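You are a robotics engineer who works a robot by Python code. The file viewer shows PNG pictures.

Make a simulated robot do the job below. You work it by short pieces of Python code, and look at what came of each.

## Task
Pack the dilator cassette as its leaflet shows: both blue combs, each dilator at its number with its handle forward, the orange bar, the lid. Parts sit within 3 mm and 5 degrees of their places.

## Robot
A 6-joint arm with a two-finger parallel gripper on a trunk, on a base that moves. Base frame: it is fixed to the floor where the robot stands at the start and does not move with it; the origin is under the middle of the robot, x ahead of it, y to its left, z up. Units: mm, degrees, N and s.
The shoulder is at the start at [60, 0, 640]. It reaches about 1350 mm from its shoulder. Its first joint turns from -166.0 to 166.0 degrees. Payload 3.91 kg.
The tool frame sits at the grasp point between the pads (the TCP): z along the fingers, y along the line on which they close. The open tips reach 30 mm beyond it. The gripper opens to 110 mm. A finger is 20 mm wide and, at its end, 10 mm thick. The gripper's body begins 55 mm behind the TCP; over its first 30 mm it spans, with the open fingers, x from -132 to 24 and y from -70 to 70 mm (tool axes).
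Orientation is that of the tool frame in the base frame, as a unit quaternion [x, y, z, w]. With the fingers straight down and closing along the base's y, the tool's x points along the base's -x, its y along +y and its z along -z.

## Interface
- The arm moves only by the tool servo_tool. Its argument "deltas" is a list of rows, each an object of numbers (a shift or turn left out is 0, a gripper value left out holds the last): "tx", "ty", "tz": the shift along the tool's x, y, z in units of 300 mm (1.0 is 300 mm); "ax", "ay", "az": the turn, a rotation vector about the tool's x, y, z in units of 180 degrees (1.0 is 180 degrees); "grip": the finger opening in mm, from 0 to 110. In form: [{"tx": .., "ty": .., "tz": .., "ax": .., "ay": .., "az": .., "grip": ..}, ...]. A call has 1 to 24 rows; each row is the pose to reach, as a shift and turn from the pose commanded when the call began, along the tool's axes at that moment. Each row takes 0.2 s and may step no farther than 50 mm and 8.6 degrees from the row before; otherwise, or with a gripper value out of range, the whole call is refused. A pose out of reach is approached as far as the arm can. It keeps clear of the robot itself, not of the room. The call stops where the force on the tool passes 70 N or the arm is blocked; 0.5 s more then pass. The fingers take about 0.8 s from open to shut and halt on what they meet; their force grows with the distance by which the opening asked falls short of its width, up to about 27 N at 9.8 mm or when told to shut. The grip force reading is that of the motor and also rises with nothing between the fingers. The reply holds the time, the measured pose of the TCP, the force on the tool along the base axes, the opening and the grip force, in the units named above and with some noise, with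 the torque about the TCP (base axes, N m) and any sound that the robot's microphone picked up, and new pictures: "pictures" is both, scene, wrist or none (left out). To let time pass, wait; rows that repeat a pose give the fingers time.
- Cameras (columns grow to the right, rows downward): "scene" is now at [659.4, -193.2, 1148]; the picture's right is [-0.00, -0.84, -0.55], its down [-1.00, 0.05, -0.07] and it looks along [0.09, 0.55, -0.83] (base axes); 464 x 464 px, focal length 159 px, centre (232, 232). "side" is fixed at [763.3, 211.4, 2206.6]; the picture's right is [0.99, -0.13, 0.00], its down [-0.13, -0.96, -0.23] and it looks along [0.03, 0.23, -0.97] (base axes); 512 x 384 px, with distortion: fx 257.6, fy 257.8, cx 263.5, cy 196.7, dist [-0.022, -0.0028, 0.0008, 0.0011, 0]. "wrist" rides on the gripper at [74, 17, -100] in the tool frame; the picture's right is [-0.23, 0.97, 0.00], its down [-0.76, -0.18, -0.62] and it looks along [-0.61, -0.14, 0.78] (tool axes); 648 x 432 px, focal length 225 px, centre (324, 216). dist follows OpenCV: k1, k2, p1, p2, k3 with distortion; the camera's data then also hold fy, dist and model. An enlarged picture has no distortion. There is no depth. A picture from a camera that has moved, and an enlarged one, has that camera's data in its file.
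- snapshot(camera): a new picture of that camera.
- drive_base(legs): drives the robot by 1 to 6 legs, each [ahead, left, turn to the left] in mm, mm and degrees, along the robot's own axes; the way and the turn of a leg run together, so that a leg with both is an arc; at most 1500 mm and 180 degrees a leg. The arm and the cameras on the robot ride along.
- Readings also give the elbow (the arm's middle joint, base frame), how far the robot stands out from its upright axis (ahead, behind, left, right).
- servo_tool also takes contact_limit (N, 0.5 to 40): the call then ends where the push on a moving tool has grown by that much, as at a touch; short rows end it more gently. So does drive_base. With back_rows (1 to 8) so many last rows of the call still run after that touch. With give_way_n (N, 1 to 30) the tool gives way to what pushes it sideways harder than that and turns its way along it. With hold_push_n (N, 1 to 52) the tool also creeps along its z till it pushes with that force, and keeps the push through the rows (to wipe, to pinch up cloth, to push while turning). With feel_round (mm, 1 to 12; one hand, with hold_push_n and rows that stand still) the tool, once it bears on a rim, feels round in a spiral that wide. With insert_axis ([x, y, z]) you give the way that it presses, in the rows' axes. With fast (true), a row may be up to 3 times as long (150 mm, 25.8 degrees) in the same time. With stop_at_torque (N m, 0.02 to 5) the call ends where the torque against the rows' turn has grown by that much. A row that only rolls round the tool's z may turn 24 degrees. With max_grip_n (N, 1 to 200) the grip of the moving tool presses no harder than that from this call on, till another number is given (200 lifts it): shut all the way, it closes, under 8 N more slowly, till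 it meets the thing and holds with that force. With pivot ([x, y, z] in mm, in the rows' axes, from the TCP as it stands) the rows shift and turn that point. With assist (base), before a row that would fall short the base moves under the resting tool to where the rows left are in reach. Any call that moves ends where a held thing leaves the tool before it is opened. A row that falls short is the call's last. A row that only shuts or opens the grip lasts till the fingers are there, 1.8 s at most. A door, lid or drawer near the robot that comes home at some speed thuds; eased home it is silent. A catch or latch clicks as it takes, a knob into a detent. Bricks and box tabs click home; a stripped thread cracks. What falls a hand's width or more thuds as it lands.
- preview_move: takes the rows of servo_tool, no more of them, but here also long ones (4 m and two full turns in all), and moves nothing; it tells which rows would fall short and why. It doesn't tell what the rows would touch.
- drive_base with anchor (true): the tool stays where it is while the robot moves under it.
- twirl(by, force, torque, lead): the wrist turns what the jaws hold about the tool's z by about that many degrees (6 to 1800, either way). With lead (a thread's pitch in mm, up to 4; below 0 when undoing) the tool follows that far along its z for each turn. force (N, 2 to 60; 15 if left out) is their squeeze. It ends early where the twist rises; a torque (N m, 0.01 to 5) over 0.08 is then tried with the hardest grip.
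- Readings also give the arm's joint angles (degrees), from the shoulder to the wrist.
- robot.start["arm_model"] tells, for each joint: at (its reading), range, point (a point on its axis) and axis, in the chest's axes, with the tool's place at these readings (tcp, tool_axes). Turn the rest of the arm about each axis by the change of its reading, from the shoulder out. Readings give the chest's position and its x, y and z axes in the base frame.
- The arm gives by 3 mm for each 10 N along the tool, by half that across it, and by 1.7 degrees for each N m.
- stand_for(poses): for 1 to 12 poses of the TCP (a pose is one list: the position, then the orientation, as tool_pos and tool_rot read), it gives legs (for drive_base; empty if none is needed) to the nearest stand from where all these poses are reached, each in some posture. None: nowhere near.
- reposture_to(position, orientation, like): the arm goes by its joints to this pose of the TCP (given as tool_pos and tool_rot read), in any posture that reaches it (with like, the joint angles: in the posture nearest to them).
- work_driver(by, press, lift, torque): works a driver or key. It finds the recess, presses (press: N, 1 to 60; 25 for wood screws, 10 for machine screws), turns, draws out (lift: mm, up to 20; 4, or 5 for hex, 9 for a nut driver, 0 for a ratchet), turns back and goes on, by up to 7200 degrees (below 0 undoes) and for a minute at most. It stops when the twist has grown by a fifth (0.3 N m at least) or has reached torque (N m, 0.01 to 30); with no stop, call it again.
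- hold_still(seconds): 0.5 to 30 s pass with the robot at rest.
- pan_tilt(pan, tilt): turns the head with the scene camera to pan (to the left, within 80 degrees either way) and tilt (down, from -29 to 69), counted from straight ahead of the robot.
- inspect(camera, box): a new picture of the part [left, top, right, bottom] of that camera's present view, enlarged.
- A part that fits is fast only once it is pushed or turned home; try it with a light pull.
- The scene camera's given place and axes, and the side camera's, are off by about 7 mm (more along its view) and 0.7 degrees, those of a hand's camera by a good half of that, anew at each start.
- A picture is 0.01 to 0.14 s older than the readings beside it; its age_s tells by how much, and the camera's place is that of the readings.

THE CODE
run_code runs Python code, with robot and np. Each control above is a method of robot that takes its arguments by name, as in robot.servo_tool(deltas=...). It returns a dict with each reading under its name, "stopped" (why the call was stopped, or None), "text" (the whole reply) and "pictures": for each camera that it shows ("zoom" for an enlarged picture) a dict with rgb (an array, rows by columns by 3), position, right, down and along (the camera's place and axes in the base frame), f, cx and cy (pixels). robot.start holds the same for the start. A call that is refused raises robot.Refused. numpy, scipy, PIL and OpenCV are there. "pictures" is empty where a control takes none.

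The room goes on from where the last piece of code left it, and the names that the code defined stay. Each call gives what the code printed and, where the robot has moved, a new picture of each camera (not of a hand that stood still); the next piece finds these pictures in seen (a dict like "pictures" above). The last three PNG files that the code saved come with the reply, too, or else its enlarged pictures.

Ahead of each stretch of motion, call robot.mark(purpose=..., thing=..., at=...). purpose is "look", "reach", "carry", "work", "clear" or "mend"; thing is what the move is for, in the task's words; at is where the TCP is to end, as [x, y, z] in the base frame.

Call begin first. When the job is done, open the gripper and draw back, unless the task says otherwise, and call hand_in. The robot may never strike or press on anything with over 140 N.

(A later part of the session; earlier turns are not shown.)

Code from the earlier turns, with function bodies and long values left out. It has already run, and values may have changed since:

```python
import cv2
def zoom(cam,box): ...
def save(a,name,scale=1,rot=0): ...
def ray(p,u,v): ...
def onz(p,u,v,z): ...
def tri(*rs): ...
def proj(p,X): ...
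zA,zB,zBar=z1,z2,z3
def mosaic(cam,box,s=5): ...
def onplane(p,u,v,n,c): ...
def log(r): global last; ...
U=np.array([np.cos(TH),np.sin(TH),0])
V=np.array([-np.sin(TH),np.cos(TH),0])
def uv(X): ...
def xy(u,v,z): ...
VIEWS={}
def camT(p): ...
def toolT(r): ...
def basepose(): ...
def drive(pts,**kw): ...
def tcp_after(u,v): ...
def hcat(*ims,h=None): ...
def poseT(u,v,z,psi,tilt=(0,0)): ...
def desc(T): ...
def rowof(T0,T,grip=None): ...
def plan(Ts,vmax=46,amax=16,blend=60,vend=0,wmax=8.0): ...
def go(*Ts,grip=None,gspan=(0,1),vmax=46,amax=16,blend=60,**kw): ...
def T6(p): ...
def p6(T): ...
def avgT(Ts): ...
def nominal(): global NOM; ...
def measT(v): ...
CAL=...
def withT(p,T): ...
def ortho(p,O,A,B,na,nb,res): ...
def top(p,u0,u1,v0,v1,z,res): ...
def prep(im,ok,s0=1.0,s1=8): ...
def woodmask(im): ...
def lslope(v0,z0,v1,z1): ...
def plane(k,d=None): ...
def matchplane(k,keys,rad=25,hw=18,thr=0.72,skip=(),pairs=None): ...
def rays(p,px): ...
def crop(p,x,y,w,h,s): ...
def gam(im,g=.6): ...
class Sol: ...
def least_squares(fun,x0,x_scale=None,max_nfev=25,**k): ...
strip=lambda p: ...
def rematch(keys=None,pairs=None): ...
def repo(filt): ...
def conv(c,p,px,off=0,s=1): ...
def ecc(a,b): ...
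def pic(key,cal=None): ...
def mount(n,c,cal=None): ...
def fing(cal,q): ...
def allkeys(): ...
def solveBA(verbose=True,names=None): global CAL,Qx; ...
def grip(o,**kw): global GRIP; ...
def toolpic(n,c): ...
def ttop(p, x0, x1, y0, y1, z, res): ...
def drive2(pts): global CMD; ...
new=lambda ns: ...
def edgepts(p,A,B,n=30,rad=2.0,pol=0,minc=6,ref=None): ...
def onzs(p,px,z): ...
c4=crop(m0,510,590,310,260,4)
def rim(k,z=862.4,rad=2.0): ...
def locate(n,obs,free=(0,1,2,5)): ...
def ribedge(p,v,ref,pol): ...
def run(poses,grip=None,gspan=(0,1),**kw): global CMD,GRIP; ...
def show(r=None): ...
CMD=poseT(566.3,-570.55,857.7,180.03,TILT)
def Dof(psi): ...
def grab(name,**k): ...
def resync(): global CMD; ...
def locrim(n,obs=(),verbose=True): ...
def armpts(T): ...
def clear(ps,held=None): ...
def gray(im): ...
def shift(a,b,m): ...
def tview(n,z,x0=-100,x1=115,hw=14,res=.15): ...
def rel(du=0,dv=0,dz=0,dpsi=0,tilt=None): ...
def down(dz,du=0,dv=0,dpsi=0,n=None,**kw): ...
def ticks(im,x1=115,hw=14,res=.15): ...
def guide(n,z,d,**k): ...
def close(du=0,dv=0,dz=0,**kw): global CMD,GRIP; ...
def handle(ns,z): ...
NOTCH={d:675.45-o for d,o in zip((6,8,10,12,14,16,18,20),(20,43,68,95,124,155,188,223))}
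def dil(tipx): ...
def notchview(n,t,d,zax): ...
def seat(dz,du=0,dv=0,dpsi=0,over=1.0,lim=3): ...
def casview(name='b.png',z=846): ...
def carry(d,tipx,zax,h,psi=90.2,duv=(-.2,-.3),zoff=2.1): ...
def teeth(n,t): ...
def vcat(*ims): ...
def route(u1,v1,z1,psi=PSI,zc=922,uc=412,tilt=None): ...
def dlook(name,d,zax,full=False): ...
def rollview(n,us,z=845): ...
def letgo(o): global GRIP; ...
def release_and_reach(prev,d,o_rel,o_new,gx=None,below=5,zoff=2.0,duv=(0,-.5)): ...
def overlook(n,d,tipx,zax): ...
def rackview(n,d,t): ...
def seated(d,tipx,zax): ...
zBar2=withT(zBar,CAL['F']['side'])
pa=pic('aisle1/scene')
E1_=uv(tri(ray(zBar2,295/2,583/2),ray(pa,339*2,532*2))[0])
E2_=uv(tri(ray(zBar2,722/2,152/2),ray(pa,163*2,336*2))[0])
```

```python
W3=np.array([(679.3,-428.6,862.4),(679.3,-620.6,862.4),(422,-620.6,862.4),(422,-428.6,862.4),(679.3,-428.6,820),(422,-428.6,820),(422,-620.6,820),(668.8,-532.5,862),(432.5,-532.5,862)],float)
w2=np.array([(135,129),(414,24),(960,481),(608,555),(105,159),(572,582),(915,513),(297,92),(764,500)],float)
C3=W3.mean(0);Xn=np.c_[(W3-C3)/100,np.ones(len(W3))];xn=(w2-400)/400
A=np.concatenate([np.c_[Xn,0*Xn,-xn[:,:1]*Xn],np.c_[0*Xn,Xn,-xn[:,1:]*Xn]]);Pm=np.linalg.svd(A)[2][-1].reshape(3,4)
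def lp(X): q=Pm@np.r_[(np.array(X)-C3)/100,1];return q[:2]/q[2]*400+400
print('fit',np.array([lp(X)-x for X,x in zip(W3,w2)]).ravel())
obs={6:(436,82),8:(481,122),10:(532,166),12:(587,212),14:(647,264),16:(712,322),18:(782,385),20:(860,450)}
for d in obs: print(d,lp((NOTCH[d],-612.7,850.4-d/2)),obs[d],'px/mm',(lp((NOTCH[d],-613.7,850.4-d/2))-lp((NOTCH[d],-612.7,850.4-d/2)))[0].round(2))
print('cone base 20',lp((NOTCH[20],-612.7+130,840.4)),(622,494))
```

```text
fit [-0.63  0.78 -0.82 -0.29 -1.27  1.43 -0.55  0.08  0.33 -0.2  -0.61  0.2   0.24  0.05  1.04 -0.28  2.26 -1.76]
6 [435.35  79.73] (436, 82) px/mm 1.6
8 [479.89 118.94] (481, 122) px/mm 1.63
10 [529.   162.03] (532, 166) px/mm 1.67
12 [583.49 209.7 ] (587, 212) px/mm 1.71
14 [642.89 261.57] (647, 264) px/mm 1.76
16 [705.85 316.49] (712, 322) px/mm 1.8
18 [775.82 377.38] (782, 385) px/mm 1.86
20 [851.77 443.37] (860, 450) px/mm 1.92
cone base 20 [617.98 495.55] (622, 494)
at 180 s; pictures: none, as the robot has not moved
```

```python
robot.mark(purpose='reach',thing='orange bar',at=list(xy(1258,-11.8,851.5)))
drive2([(60,385),(560,385)]);resync();show()
if not last['stopped']:
    ps=plan([CMD,poseT(1258,-11.8,925,180.3),poseT(1258,-11.8,859,180.3)],blend=50,amax=9)
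    pv=robot.preview_move(deltas=[rowof(CMD,T) for T in ps])['text'];print(len(ps),pv)
    assert 'every row' in pv
    run(ps);show()
    t=dlook('hBar',0,0)
    save(guide('hBar',t[2]-827.7,16,x0=-135,x1=100),'a.png')
```

```text
base [561.4  401.59   0.  ] 0.5 None
t 186.8 meas [873.94 168.47 952.1  180.81   0.07   0.22] cmd [873.94 168.47 950.   180.74   0.     0.  ] F [-1.87 -0.42  1.1 ] M [-0.02 -0.02  0.03] open 28.1 0.1 J [-1.8, -26.3, 0.0, 124.7, 0.3, 81.4, -37.2] 
16 every row is in reach
t 190.5 meas [1259.73  -11.54  862.2   180.3     0.44    0.21] cmd [1258.   -11.8  859.   180.3    0.     0. ] F [-0.05 -0.22 -0.2 ] M [ 0.01  0.01 -0.02] open 28.1 0.1 J [-8.1, 16.2, 0.0, 91.9, 0.5, 71.5, -30.5] 
hBar [1259.75  -11.78  861.78  180.27    0.4     0.34]
at 191 s; pictures: scene, wrist, side, a.png
```

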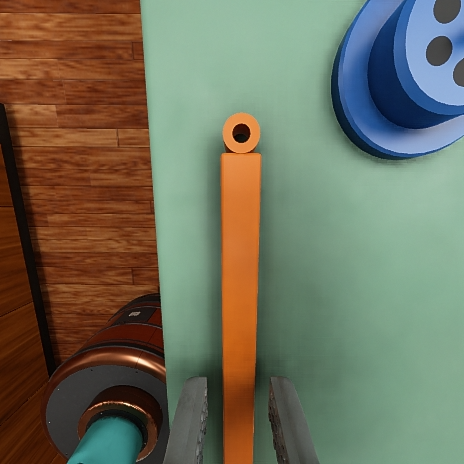

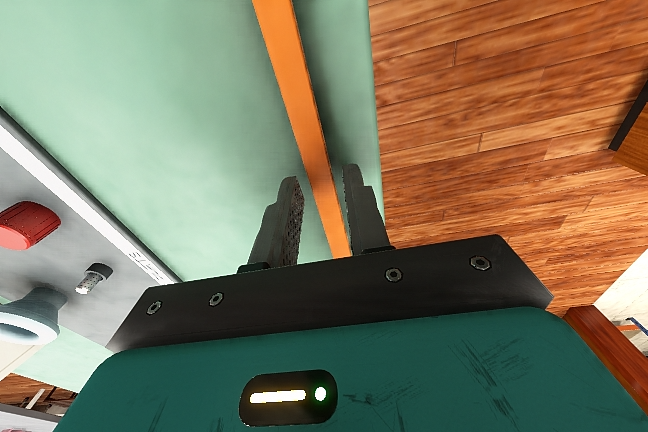

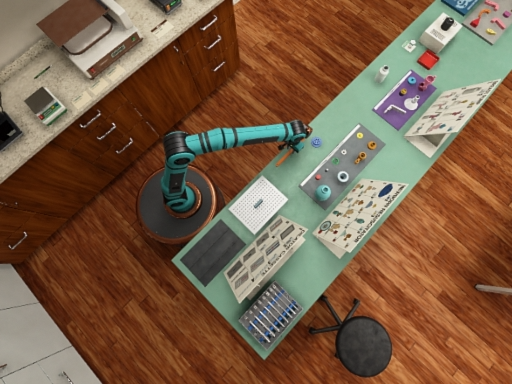

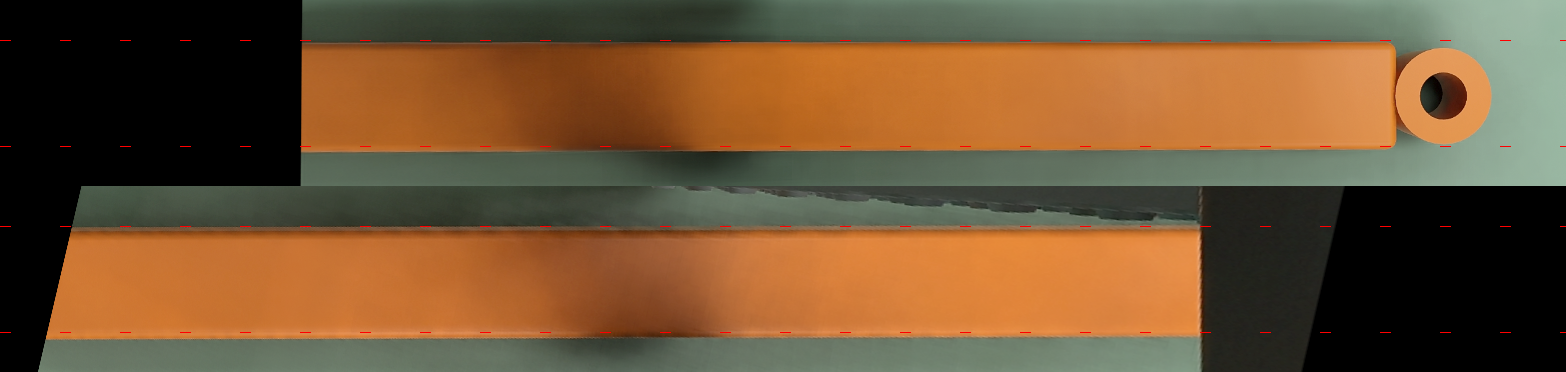

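```python
TILT=(0.3,0.4)
down(-8.6,du=-1.4,dv=-.45,n=3,contact_limit=4);show()
t=dlook('aBar',0,0)
def barfit(n,z0):
    """bar in the tool frame from the two hand cameras: y0, yaw, z0, pitch, eye x"""
    out={}
    def omask(p):
        r=p['rgb'].astype(np.float32);q=dict(p);q['g']=255*(r[...,0]-r[...,2])/(r.sum(2)+30);return q
    ps_,pw_=omask(toolpic(n,'scene')),omask(toolpic(n,'wrist'));Y=np.array([0,1.,0]);E=[]
    for p,xa,xb,sides in((ps_,-106,-24,(1,-1)),(pw_,16,82,(-1,))):
        for s in sides:
            e=edgepts(p,np.array([xa,8.*s,z0]),np.array([xb,8.*s,z0]),n=30,rad=2.5,pol=-1,ref=s*Y,minc=2);E.append((p,s,e))
    def f(x):
        R=[]
        for p,s,e in E:
            d=rays(p,e);N=np.array([-np.radians(x[3]),0,1]);tt=(x[2]+.5-p['position']@N)/(d@N);X=p['position']+d*tt[:,None]
            r=(X[:,1]-x[0]-np.radians(x[1])*X[:,0]-8*s)/.05;R.append(np.sign(r)*np.sqrt(np.log1p(r*r)))
        return np.concatenate(R)
    s=least_squares(f,np.array([0,0,z0,0.]),max_nfev=80);x=s.x
    ze=x[2]+np.radians(x[3])*-118
    # eye: outer circle
    pts=[];c=np.array([-118.,x[0]-118*np.radians(x[1]),ze])
    for it in range(2):
        pts=[]
        for a in np.radians(np.arange(70,291,10)):
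            rdir=np.array([np.cos(a),np.sin(a),0]);tdir=np.array([-np.sin(a),np.cos(a),0])
            e=edgepts(ps_,c+7.2*rdir-.01*tdir,c+7.2*rdir+.01*tdir,n=1,rad=2.8 if it==0 else .8,pol=-1,ref=rdir,minc=2)
            if len(e): pts.append(onz(ps_,*e[0],ze)[:2])
        pts=np.array(pts);sol=np.linalg.lstsq(np.c_[2*pts,np.ones(len(pts))],(pts**2).sum(1),rcond=None)[0];c[:2]=sol[:2]
    print('bar y %.2f yaw %.2f ztop %.2f pitch %.2f'%tuple(x),'eye',c,'R %.2f'%np.sqrt(sol[2]+c[:2]@c[:2]),[len(e[2]) for e in E])
    return x,c
_=barfit('hBar',33.5);_=barfit('aBar',24.5)
save(guide('aBar',t[2]-827.7,16,x0=-135,x1=100),'a.png',.7)
```

```text
t 191.6 meas [1258.98  -11.84  852.    180.3    -0.18   -0.18] cmd [1256.6   -12.25  850.4   180.3    -0.4    -0.3 ] F [0.28 0.03 0.1 ] M [-0.03 -0.02 -0.01] open 28.1 0.0 J [-8.2, 16.4, 0.0, 92.5, -0.3, 70.9, -30.2] 
aBar [1258.69  -11.89  852.39  180.28   -0.22   -0.16]
bar y -0.51 yaw -0.08 ztop 32.61 pitch -0.49 eye [-116.26   -0.37   33.61] R 7.19 [30, 30, 30]
bar y 0.11 yaw -0.09 ztop 23.84 pitch 0.16 eye [-117.73    0.26   23.51] R 7.20 [30, 30, 30]
at 192 s; pictures: scene, wrist, side, a.png
```

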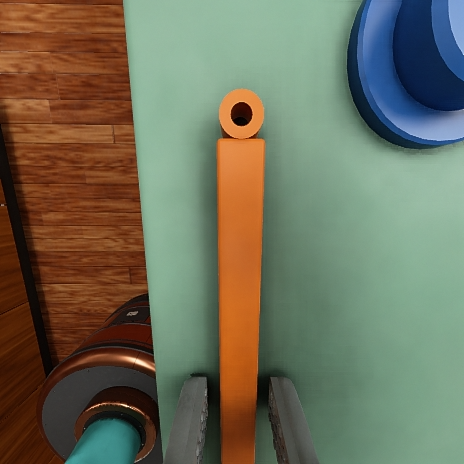

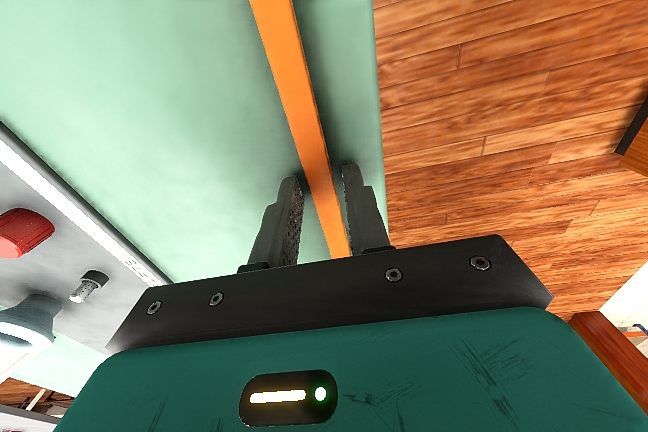

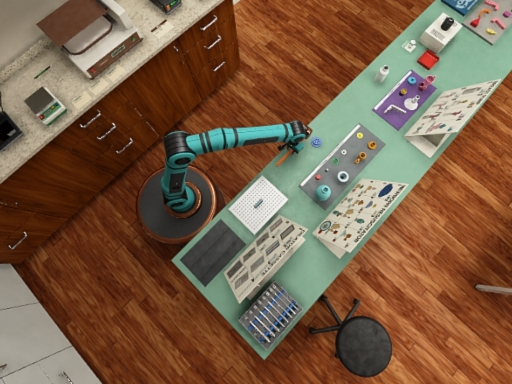

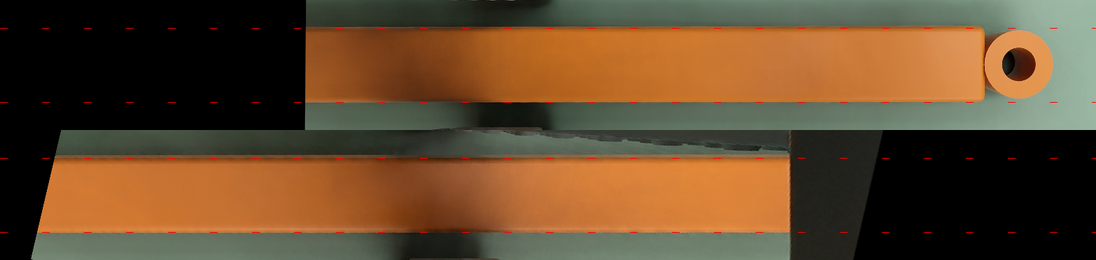

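```python
close();show()
assert 14<last['opening']<17
b=uv(basepose()[0]);d=desc(CMD)
robot.mark(purpose='carry',thing='orange bar',at=list(xy(551,-532.5,882.3)))
T1=poseT(d[0],d[1],920,d[3],TILT);TILT=(0,0.2)
go(T1,poseT(b[0]+312,b[1]-235,950,180,TILT),blend=45,amax=12);show()
dlook('cBar',0,0);x,c=barfit('cBar',23.8)
assert abs(x[3])<1.5 and last['opening']>14
drive2([(60,385),(0,-300)]);resync();show()
if not last['stopped']:
    ps=plan([CMD,poseT(550.6,-532.5,940,180.05,TILT),poseT(550.6,-532.5,896.5,180.05,TILT)],blend=40,amax=8);print(len(ps),clear(ps))
    run(ps);show()
def barlook(n):
    dlook(n,0,0,True);t=locrim(n);T=CAL['T'][n];x,c=barfit(n,23.8)
    dirv=np.array([1,np.radians(x[1]),np.radians(x[3])])
    e1=uv((T@np.r_[c+[0,0,8],1])[:3]);e2=uv((T@np.r_[c+236.3*dirv+[0,0,8],1])[:3])
    print('hole bottoms',e1,e2)
    p=pic(n+'/scene');save(hcat(gam(top(p,655,685,-548,-517,862,.06),.8),gam(top(p,655,685,-548,-517,e1[2]+8,.06),.8)),'a.png');return e1,e2
e1,e2=barlook('oBar')
pD=pic('afterD/scene');print('near pin',uv(onz(c4,525,546,862)));locrim('afterD');print(uv(onz(pic('afterD/scene'),100+611/.8,670/.8,862)))
```

```text
t 192.6 meas [1258.87  -12.13  852.4   180.3    -0.18   -0.18] cmd [1256.6   -12.25  850.4   180.3    -0.4    -0.3 ] F [ 0.05  0.22 -0.3 ] M [0.01 0.02 0.03] open 14.9 26.9 J [-8.2, 16.5, 0.0, 92.4, -0.3, 71.0, -30.2] ['mean force: [0.08, -0.07, -0.01]']
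t 196.6 meas [874.02 166.49 952.4  180.3    0.04   0.47] cmd [873.18 166.64 950.   180.    -0.2    0.  ] F [ 0.16  0.52 -0.4 ] M [-0.01 -0.02 -0.02] open 14.9 26.6 J [-1.4, -26.1, 0.0, 124.5, 0.2, 81.7, -37.1] 
cBar [874.24 167.03 952.64 180.25   0.01   0.42]
bar y -0.00 yaw -0.12 ztop 23.64 pitch -0.28 eye [-118.15    0.1    24.21] R 7.44 [30, 30, 30]
base [   5.19 -286.67    0.  ] 0.4 None
t 203.0 meas [ 314.05 -519.28  952.6   180.19    0.08    0.22] cmd [ 314.05 -519.28  950.    179.81   -0.2     0.  ] F [-0.34 -0.11 -0.5 ] M [ 0.01 -0.01  0.  ] open 14.9 27.3 J [-1.5, -26.1, 0.0, 124.6, 0.2, 81.6, -36.9] 
12 {'fingers': 88, 'body': 90, 'wcam': 117, 'head': 102, 'head2': 108, 'fore': 90, 'wrist': 99}
t 206.3 meas [ 550.02 -532.23  898.7   180.19    0.08    0.22] cmd [ 550.6  -532.5   896.5   180.05   -0.2    -0.  ] F [-0.19 -0.23 -0.6 ] M [ 0.03 -0.02  0.03] open 14.9 27.3 J [-15.7, -3.9, 0.0, 112.3, 0.3, 71.6, -22.9] 
oBar [ 550.43 -531.66  898.99  180.09    0.01    0.31]
s0 -0.03; s1 0.04; s4 0.03; s6 0.06; s7 -0.18; w4 0.03; w5 -0.05; w6 0.06; w7 -0.00; 
located [ 549.74 -531.98  899.11  180.07   -0.02    0.34] +- [0.06 0.08 0.03]
bar y 0.02 yaw -0.06 ztop 23.13 pitch 0.03 eye [-117.46    0.13   23.06] R 7.22 [30, 30, 30]
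hole bottoms [ 667.19 -531.51  868.01] [ 430.89 -532.06  867.95]
near pin [ 431.96 -532.58  862.  ]
s2 0.01; s3 -0.01; s4 0.01; s5 -0.01; s6 0.01; s7 -0.00; 
located [ 315.   -535.08  952.36  180.      0.21    0.21] +- [0.08 0.21 0.14]
[ 432.07 -532.35  862.  ]
at 206 s; pictures: scene, wrist, side, a.png
```

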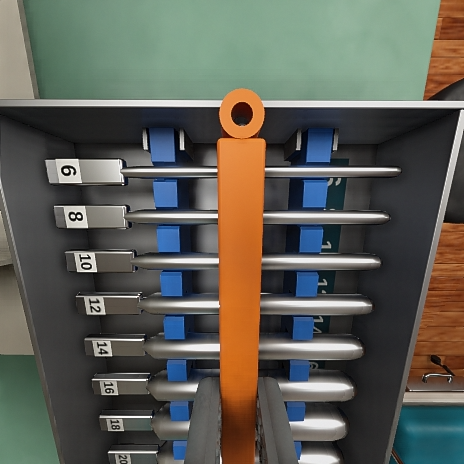

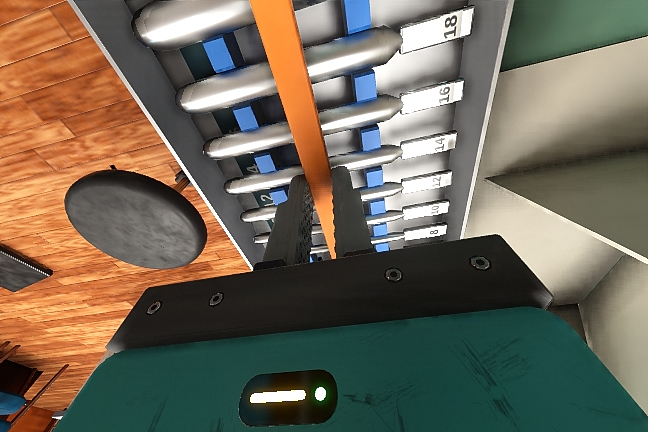

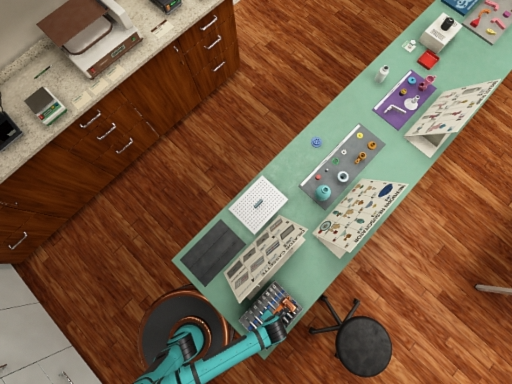

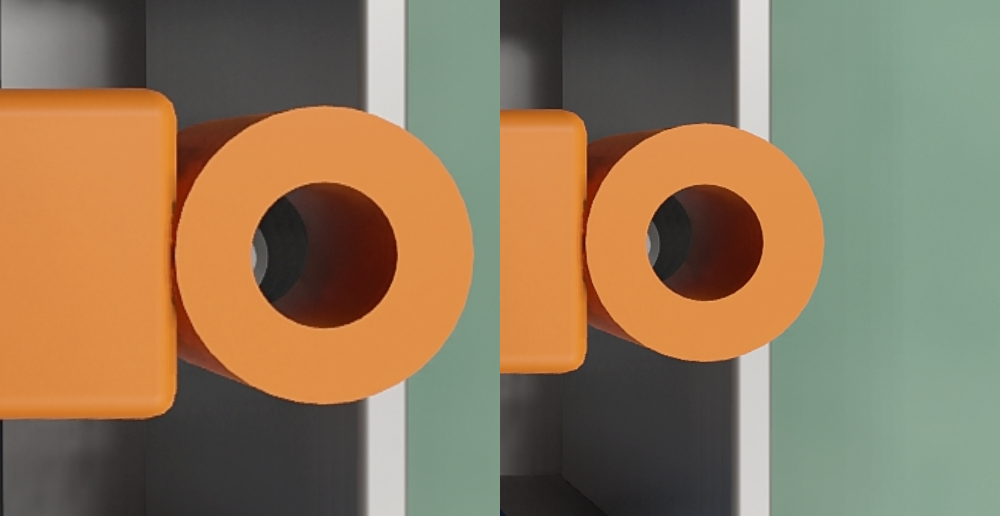

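```python
TILT=(0.25,0.2)
zs=(1.5,4,7,10.5,14,16.5,18,19.3)
run([rel(1.5,-.5,-z,-.13) for z in zs],contact_limit=5);show()
e1,e2=barlook('sBar')
```

```text
t 208.5 meas [ 551.9  -532.45  884.3   180.08   -0.1     0.4 ] cmd [ 552.1  -533.    882.1   179.92   -0.2    -0.25] F [-0.61 -0.28  0.5 ] M [-0.02 -0.1   0.03] open 14.9 27.1 J [-15.6, -3.3, 0.0, 113.3, 0.2, 70.0, -22.8] ['stopped in row 8: the force on the tool changed by as much as was asked; the commanded pos']
sBar [ 552.46 -532.81  884.09  180.04   -0.14    0.38]
s0 -0.03; s1 0.04; s6 0.02; s7 -0.39; w4 0.03; w5 -0.04; w6 0.08; w7 0.00; 
located [ 551.7  -533.33  883.6   180.01   -0.11    0.41] +- [0.09 0.09 0.03]
bar y 0.02 yaw -0.01 ztop 23.22 pitch -0.01 eye [-118.18    0.02   23.23] R 7.13 [30, 30, 30]
hole bottoms [ 669.82 -533.07  852.15] [ 433.52 -533.14  852.63]
at 209 s; pictures: scene, wrist, side, a.png
```

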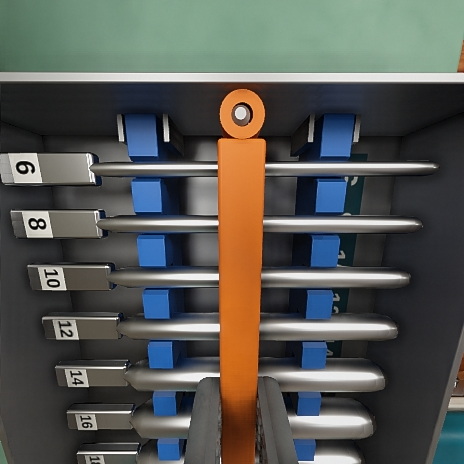

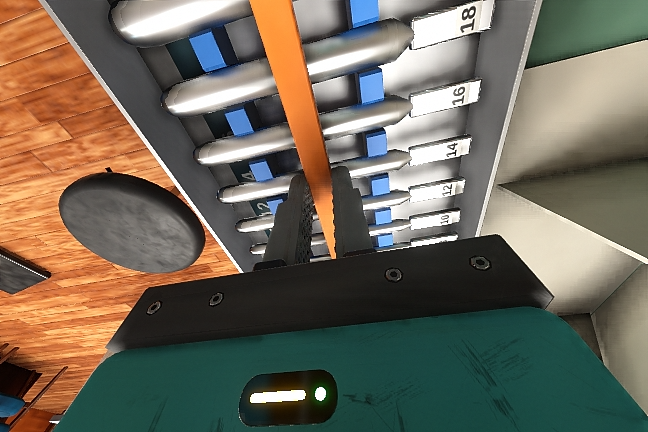

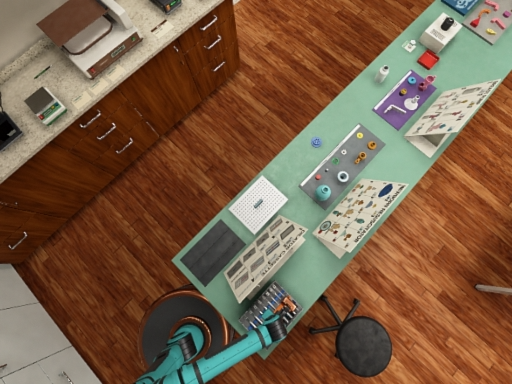

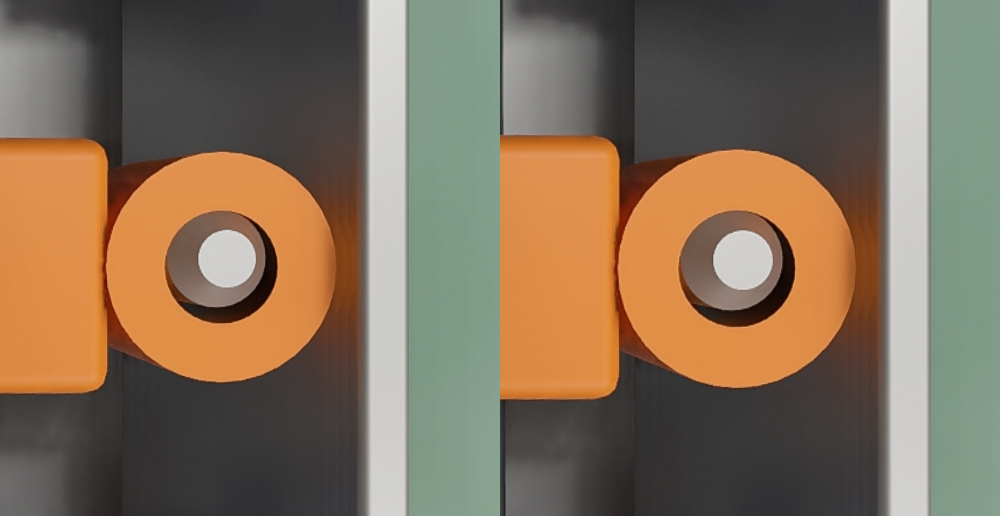

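```python
robot.mark(purpose='work',thing='orange bar',at=list(xy(551.3,-533,882)))
run([rel(-.3,.4,-z) for z in(1,2,3,3.8)],contact_limit=10);show()
e1,e2=barlook('sBar2')
zz=withT(zoom('side',[228,280,314,350]),CAL['F']['side']);save(top(zz,410,690,-630,-420,860,.4),'b.png')
```

```text
t 209.5 meas [ 551.71 -532.04  884.2   179.94    0.11    0.32] cmd [ 551.8  -532.6   878.3   179.92   -0.2    -0.25] F [-1.77  1.15 10.  ] M [ 0.01  0.31 -0.13] open 14.9 27.2 J [-15.7, -3.3, 0.0, 113.4, 0.3, 69.9, -22.8] 
sBar2 [ 551.77 -532.06  883.81  179.96    0.05    0.32]
s0 -0.03; s1 0.04; s6 0.02; s7 -0.35; w4 0.01; w5 -0.06; w6 0.10; w7 0.01; 
located [ 551.34 -532.95  883.53  180.04    0.07    0.37] +- [0.09 0.09 0.03]
bar y 0.00 yaw 0.01 ztop 23.22 pitch -0.20 eye [-118.46   -0.05   23.63] R 7.12 [30, 30, 30]
hole bottoms [ 669.84 -532.71  852.05] [ 433.54 -532.84  852.58]
at 210 s; pictures: scene, wrist, side, a.png, b.png
```

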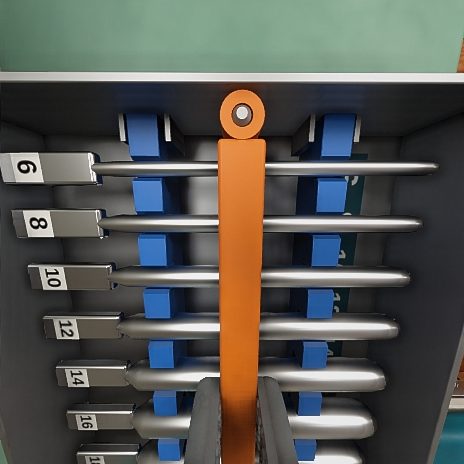

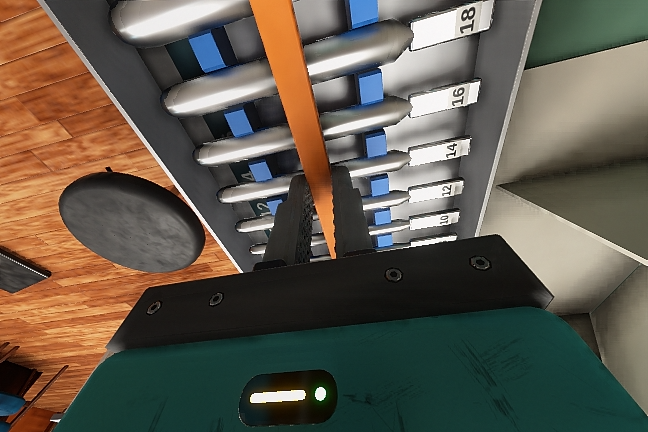

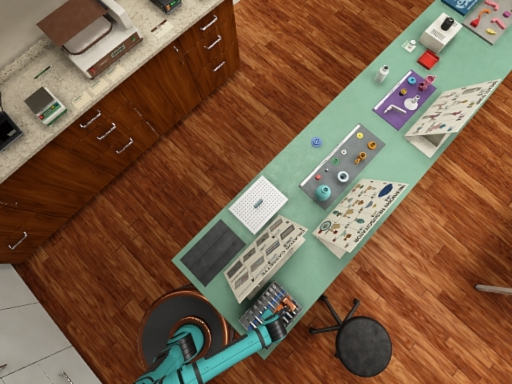

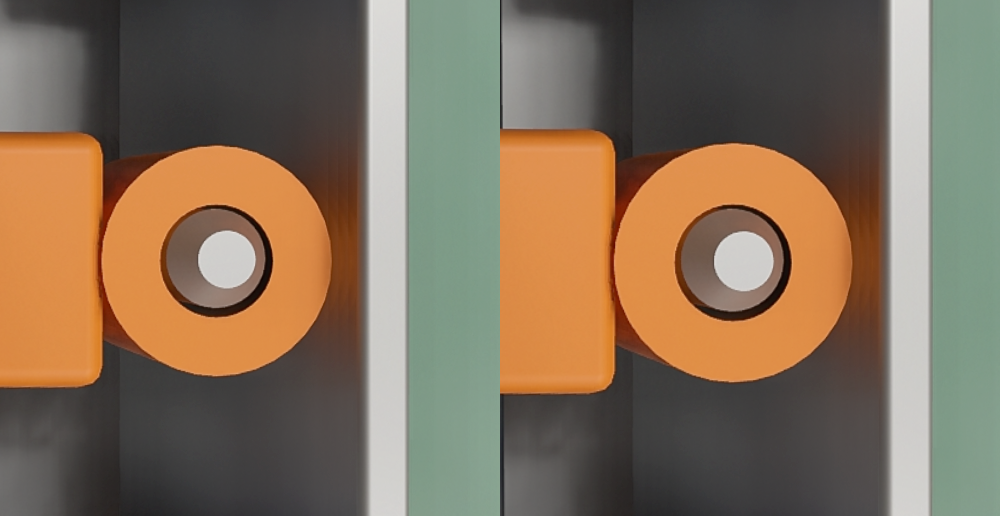

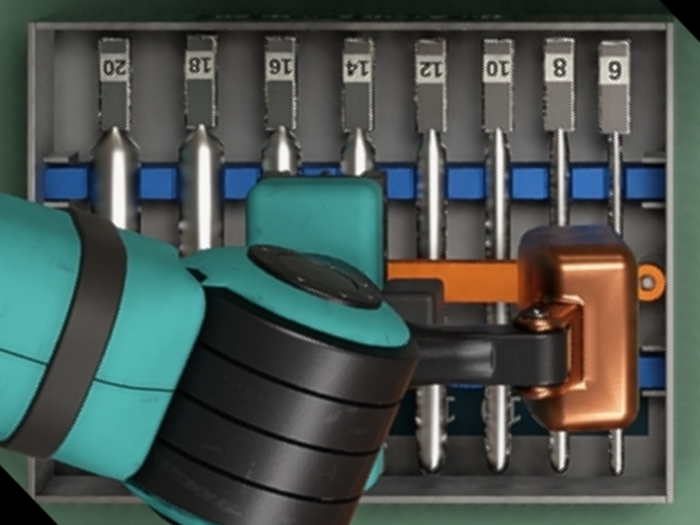

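```python
ZL=uv(plane('lid')[0])[2];print(ZL)
for k in('side','aisle1/scene','carryA/scene','corner/scene','h16/wrist'):
    p=pic(k);o=[]
    for nm,A,B,ref,ax in[('far',(1035,-180),(1035,-5),U,0),('near',(771,-180),(771,-5),-U,0),('front',(785,5.5),(1020,5.5),V,1),('rear',(785,-192),(1020,-192),-V,1)]:
        q_=dict(p);r_=p['rgb'].astype(np.float32);q_['g']=r_[...,0]*.5+r_[...,2]*.5-.6*r_[...,1]
        e=edgepts(q_,xy(*A,ZL),xy(*B,ZL),ref=ref,pol=-1,rad=4,minc=1)
        if len(e)>5:
            q=onzs(p,e,ZL);m=abs(q[:,ax]-np.median(q[:,ax]))<.6;q=q[m];f=np.polyfit(q[:,1-ax],q[:,ax],1)
            o.append('%s %.2f (%.2f n%d)'%(nm,np.median(q[:,ax]),np.degrees(f[0])*(1 if ax else -1),len(q)))
    print(k,o)
save(vcat(hcat(*[top(pic(k),855,950,-125,-60,858,.2) for k in('side','aisle1/scene','carryA/scene')]),hcat(gam(VIEWS['corner']['scene']['rgb'][400:660,130:450]),gam(VIEWS['corner']['scene']['rgb'][0:260,0:320]),gam(VIEWS['h16']['scene']['rgb'][840:1100,0:320]),h=390)),'a.png')
```

```text
832.2348174463954
side ['far 1036.68 (-0.02 n30)', 'near 771.67 (-0.06 n30)', 'front 4.07 (-0.03 n30)', 'rear -194.91 (-0.02 n30)']
aisle1/scene ['far 1037.21 (-0.05 n30)', 'near 773.12 (-0.13 n30)', 'front 3.55 (-0.01 n30)', 'rear -195.20 (-0.00 n30)']
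carryA/scene ['far 1037.68 (-0.05 n30)', 'near 773.33 (0.01 n20)', 'front 4.70 (-0.06 n30)', 'rear -194.12 (0.04 n30)']
corner/scene ['near 771.25 (-0.07 n30)', 'front 3.80 (-0.06 n13)', 'rear -195.02 (-0.07 n13)']
h16/wrist ['near 771.48 (0.02 n22)', 'rear -194.34 (-0.07 n14)']
at 210 s; pictures: a.png
```

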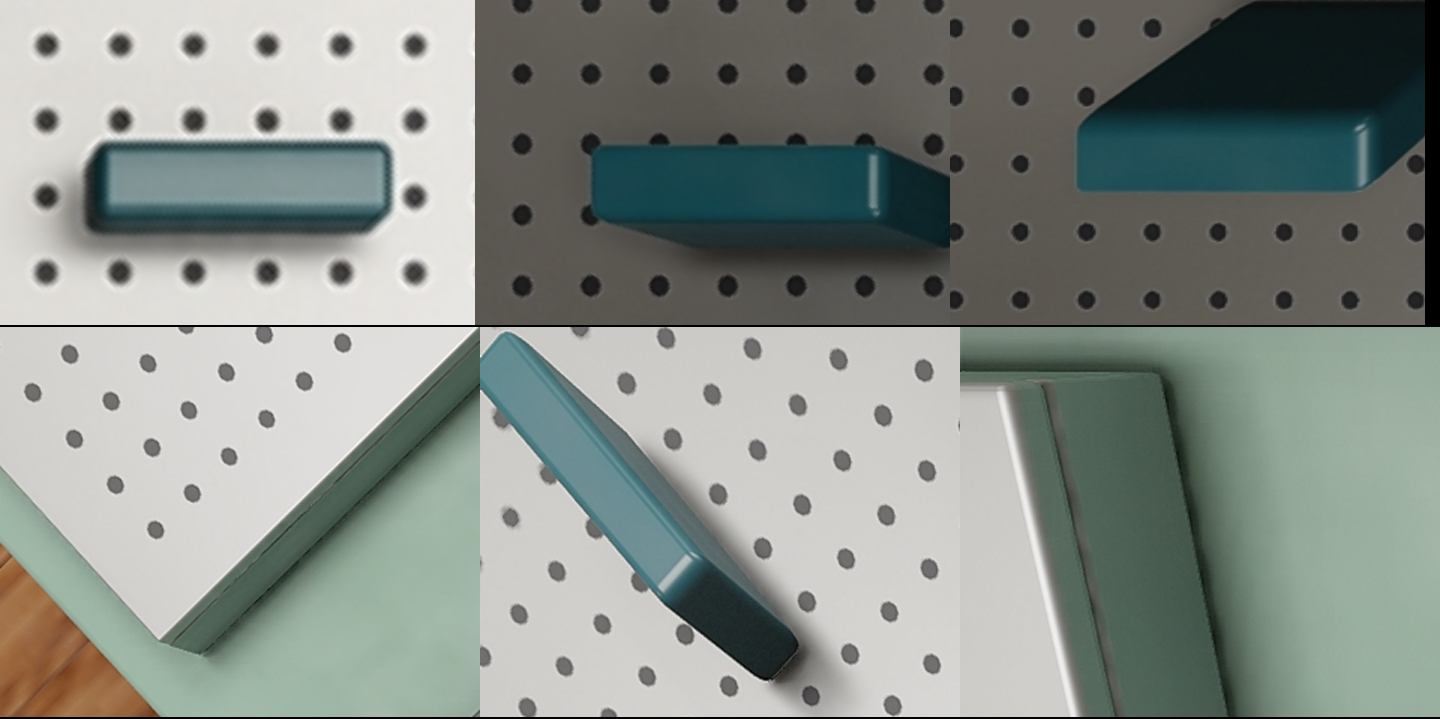

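```python
robot.mark(purpose='clear',thing='orange bar',at=list(xy(551.8,-532.6,1000)))
T=rel(0,0,3.3);r=log(robot.servo_tool(deltas=[rowof(CMD,T),rowof(CMD,T,32)]));CMD=T;GRIP=32;show()
dlook('rBar',0,0,True);t=locrim('rBar');x,c=barfit('rBar',23.5);print('bar top',t[2]-x[2],'pitch',x[3]+t[4])
TILT=(0,0.1)
ps=plan([CMD,poseT(551.8,-532.6,960,180,TILT),poseT(620,-490,1175,180,TILT),poseT(800,-250,1175,180,TILT),poseT(904.2,-95.8,960,180,TILT),poseT(904.2,-95.8,867,180,TILT)],blend=[50,110,110,50],amax=9,vmax=48)
c=clear(ps);pv=robot.preview_move(deltas=[rowof(CMD,T) for T in ps[:24]])['text'];print(len(ps),c,pv)
assert min(c.values())>25 and len(ps)<=24 and 'every row' in pv
robot.mark(purpose='reach',thing='lid',at=list(xy(904.2,-95.5,868)))
run(ps);show()
t=dlook('aLid',0,0,True)
save(np.concatenate([gam(ttop(toolpic('aLid',c),-145,100,-110,110,t[2]-ZL,.4)) for c in('scene','wrist')],1),'a.png')
casview(z=859);ZZfinal=withT(zoom('side',[228,272,314,358]),CAL['F']['side']);rim(ZZfinal)
```

```text
t 210.3 meas [ 550.49 -533.88  883.2   179.83   -0.01   -0.36] cmd [ 551.8  -532.6   881.6   179.92   -0.2    -0.25] F [-0.33 -0.25  0.7 ] M [0.   0.   0.02] open 32.0 0.1 J [-15.8, -3.5, 0.0, 113.6, -0.2, 69.7, -22.5] 
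rBar [ 550.64 -532.83  882.94  179.91    0.02   -0.23]
s0 -0.04; s1 0.03; s6 -0.00; s7 -0.39; w4 0.03; w5 -0.06; w6 0.10; w7 -0.00; 
located [ 550.46 -532.93  882.95  180.02    0.01   -0.16] +- [0.09 0.09 0.04]
bar y 0.35 yaw 0.03 ztop 22.63 pitch -0.13 eye [-118.55    0.3    22.91] R 7.25 [30, 30, 30]
bar top 860.3201582593362 pitch -0.12773750594437758
25 {'fingers': 60, 'body': 79, 'wcam': 108, 'head': 94, 'head2': 102, 'fore': 88, 'wrist': 97} every row is in reach
Traceback (most recent call last):
  File "code82", line 8, in <module>
    assert min(c.values())>25 and len(ps)<=24 and 'every row' in pv
           ^^^^^^^^^^^^^^^^^^^^^^^^^^^^^^^^^^^^^^^^^^^^^^^^^^^^^^^^
AssertionError
at 210 s; pictures: scene, wrist, side, 2088_zoom.png, 2089_zoom.png, 2090_zoom.png
```

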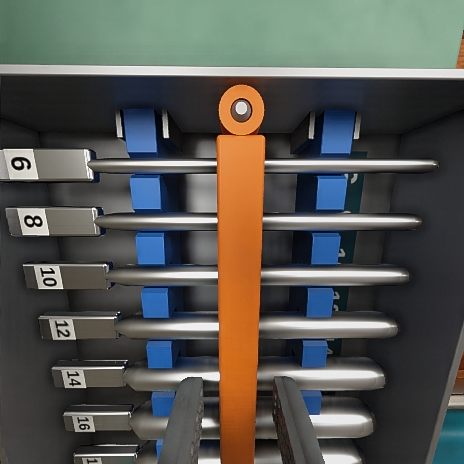

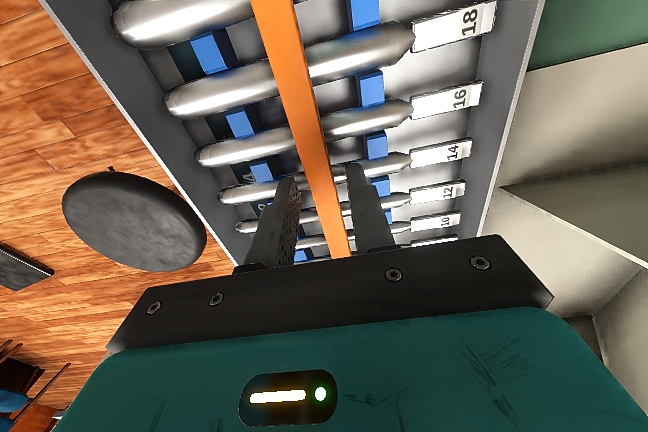

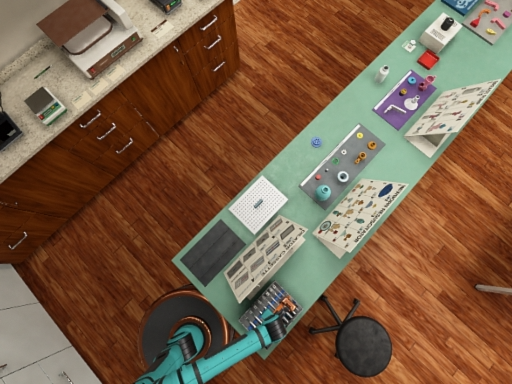

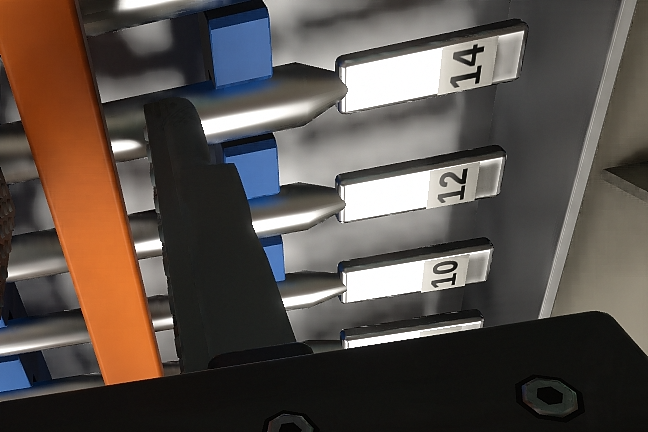

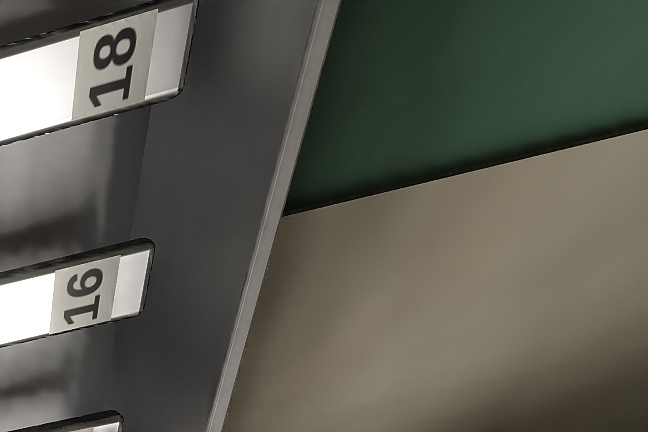

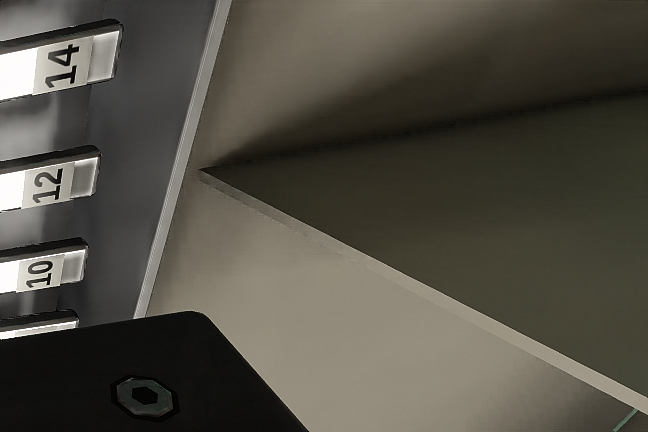

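```python
ps=plan([CMD,poseT(551.8,-532.6,960,180,TILT),poseT(620,-490,1165,180,TILT),poseT(800,-250,1165,180,TILT),poseT(904.2,-95.8,960,180,TILT),poseT(904.2,-95.8,867,180,TILT)],blend=[50,110,110,50],amax=10,vmax=48)
c=clear(ps);pv=robot.preview_move(deltas=[rowof(CMD,T) for T in ps[:24]])['text'];print(len(ps),c,pv)
assert min(c.values())>25 and len(ps)<=24 and 'every row' in pv
robot.mark(purpose='reach',thing='lid',at=list(xy(904.2,-95.5,868)))
run(ps);show()
t=dlook('aLid',0,0,True)
save(np.concatenate([gam(ttop(toolpic('aLid',c),-145,100,-110,110,t[2]-ZL,.4)) for c in('scene','wrist')],1),'a.png')
casview(z=859);ZZfinal=withT(zoom('side',[228,272,314,358]),CAL['F']['side']);rim(ZZfinal)
save(np.concatenate([gam(top(pic('rBar/scene'),NOTCH[d]-10,NOTCH[d]+10,-460,-432,850.4-d/2+2.7,.12),.8) for d in(18,16,14,12,10,8,6)],1),'c.png')
```

```text
24 {'fingers': 50, 'body': 78, 'wcam': 108, 'head': 93, 'head2': 102, 'fore': 88, 'wrist': 97} every row is in reach
t 215.7 meas [901.66 -91.9  871.8  179.94  -0.14   0.29] cmd [904.2 -95.8 867.  180.   -0.1   0. ] F [-0.37 -0.47 -0.2 ] M [ 0.05  0.03 -0.02] open 32.0 0.2 J [-53.5, 29.4, 0.0, 71.0, 0.3, 79.5, 15.0] 
aLid [902.11 -92.21 871.57 179.98  -0.16   0.3 ]
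far ['676.77 (-0.02 deg n30)', '679.58 (-0.02 deg n30)']
near ['424.69 (-0.05 deg n30)', '421.75 (0.04 deg n30)']
front ['-431.75 (-0.05 deg n30)', '-428.87 (-0.01 deg n30)']
rear ['-617.94 (-0.02 deg n30)', '-620.73 (-0.03 deg n30)']
at 216 s; pictures: scene, wrist, side, a.png, b.png, c.png
```

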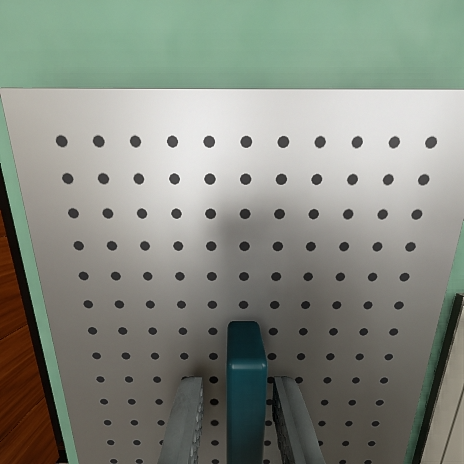

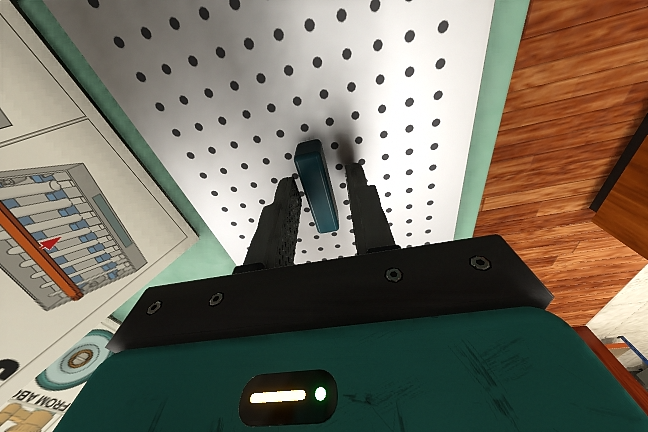

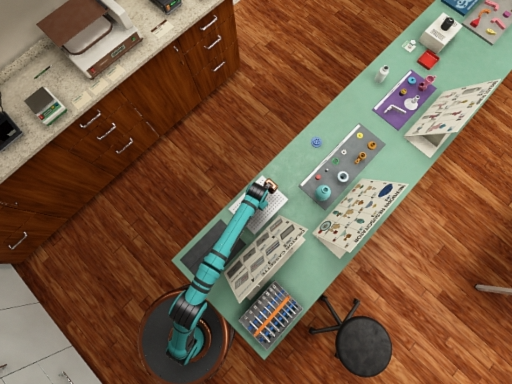

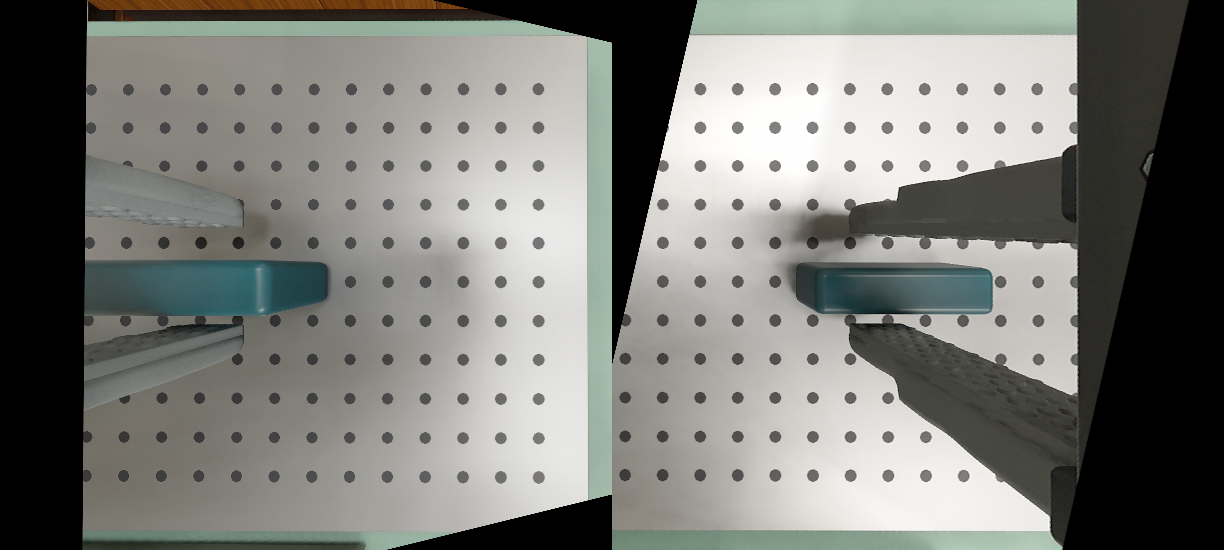

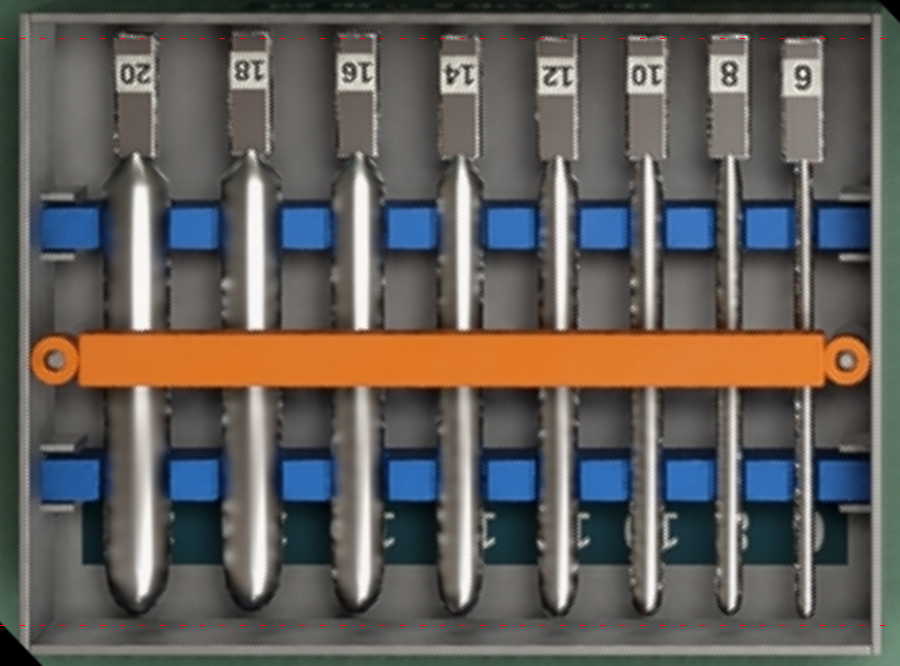

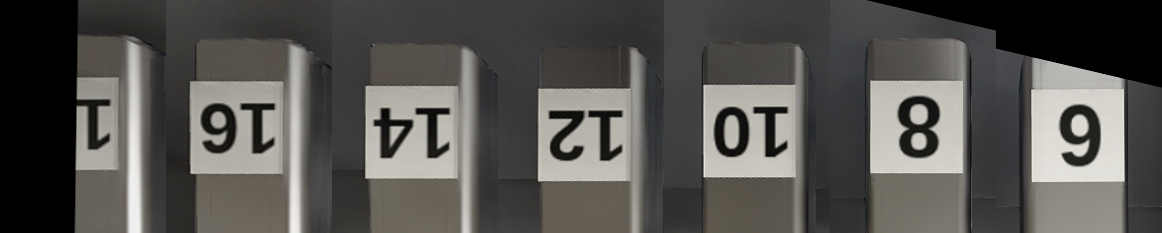

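```python
T=rel(2.6,-2.9,-2.5);r=log(robot.servo_tool(deltas=[rowof(CMD,rel(1.5,-1.7,-1.4)),rowof(CMD,T),rowof(CMD,T,0)]));CMD=T;GRIP=0;show()
t=dlook('gLid',0,0,True)
from scipy import ndimage as ndi
def dots(im):
    g=gray(im);bg=cv2.morphologyEx(g,cv2.MORPH_CLOSE,cv2.getStructuringElement(cv2.MORPH_ELLIPSE,(31,31)))
    m=(g<.72*bg)&(bg>50);lab,n=ndi.label(m);out=[]
    for i,s in enumerate(ndi.find_objects(lab)):
        h,w=s[0].stop-s[0].start,s[1].stop-s[1].start;mm=lab[s]==i+1
        if 15<=h<=23 and 15<=w<=23 and abs(h-w)<=2 and .7<mm.mean()<.87:
            y,x=ndi.center_of_mass(mm);out.append((x+s[1].start+.5,y+s[0].start+.5))
    return np.array(out)
q=dots(top(pic('side'),765,1045,-200,10,ZL,.25));q=np.c_[765+q[:,0]*.25,10-q[:,1]*.25]
ij=np.c_[np.round((q[:,0]-904.2)/15-.5)+.5,np.round((q[:,1]+95.4)/15.5)]
G=np.linalg.lstsq(np.c_[ij,np.ones(len(ij))],q,rcond=None)[0];print(len(q),G)
PU,PV=G[0,0],G[1,1];GO=G[2]-[904.18,-95.42]
def lidfit(n,z0):
    obs=[]
    for c in('scene','wrist'):
        p=toolpic(n,c);d=dots(ttop(p,-135,135,-100,100,z0,.25));X=np.c_[135-d[:,0]*.25,100-d[:,1]*.25,np.full(len(d),z0)]
        M=np.c_[(np.round(X[:,0]/PU-.5)+.5)*PU-GO[0],np.round(X[:,1]/PV)*PV+GO[1],0*X[:,0]]
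        obs.append((p,proj(p,X),M))
    def f(x):
        T=T6(x);e=np.concatenate([(proj(p,M@T[:3,:3].T+T[:3,3])-px).ravel() for p,px,M in obs]);return np.sign(e)*np.sqrt(np.log1p(e*e))
    s=least_squares(f,np.array([0,0,z0,0,0,0.]),max_nfev=80);print('lid in hand',s.x,[len(o[1]) for o in obs],np.median(abs(s.fun)).round(2));return s.x
zl=t[2]-ZL;x=lidfit('gLid',zl);zl=x[2]
assert 14<last['opening']<17.5
LID=([-134,-101,zl-1],[134,101,zl+14]);d=desc(CMD)
T1=poseT(d[0],d[1],940,180,TILT);TILT=(0.0-x[3]*.5,0.1-x[4])
ps=plan([CMD,T1,poseT(810,-200,1195,180,TILT),poseT(570,-524.7,1195,180,TILT),poseT(550.6,-524.7,1020,180,TILT),poseT(550.6,-524.7,862.4+12.6+zl+4.5-2,180,TILT)],blend=[40,110,90,50],amax=12,vmax=48)
c=clear(ps,LID);pv=robot.preview_move(deltas=[rowof(CMD,T) for T in ps[:24]])['text'];print(len(ps),c,pv)
if min(c.values())>12 and len(ps)<=24 and 'every row' in pv and clear(ps[2:],LID)['held']>30:
    robot.mark(purpose='carry',thing='lid',at=list(xy(550.6,-524.7,865.4+zl)))
    run(ps);show()
else: print(clear(ps[2:],LID));save(seen['side']['rgb'][:8,:8],'a.png')
```

```text
t 216.5 meas [904.74 -95.9  868.2  180.04   0.15   0.43] cmd [906.8 -98.7 864.5 180.   -0.1   0. ] F [1.09 2.33 0.5 ] M [ 0.01 -0.02  0.01] open 15.9 27.0 J [-53.3, 29.4, 0.0, 71.1, 0.2, 78.9, 14.9] 
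gLid [904.38 -95.49 868.27 179.98   0.11   0.4 ]
172 [[ 15.02  -0.01]
 [  0.02  15.45]
 [904.42 -95.31]]
lid in hand [-0.11 -0.12 36.08  0.34  0.12  0.02] [114, 95] 0.28
25 {'fingers': 80, 'body': 86, 'wcam': 110, 'head': 100, 'head2': 108, 'held': 12, 'fore': 89, 'wrist': 94} every row is in reach
{'fingers': 80, 'body': 86, 'wcam': 110, 'head': 100, 'head2': 108, 'held': 29, 'fore': 89, 'wrist': 94}
at 217 s; pictures: scene, wrist, side, a.png
```

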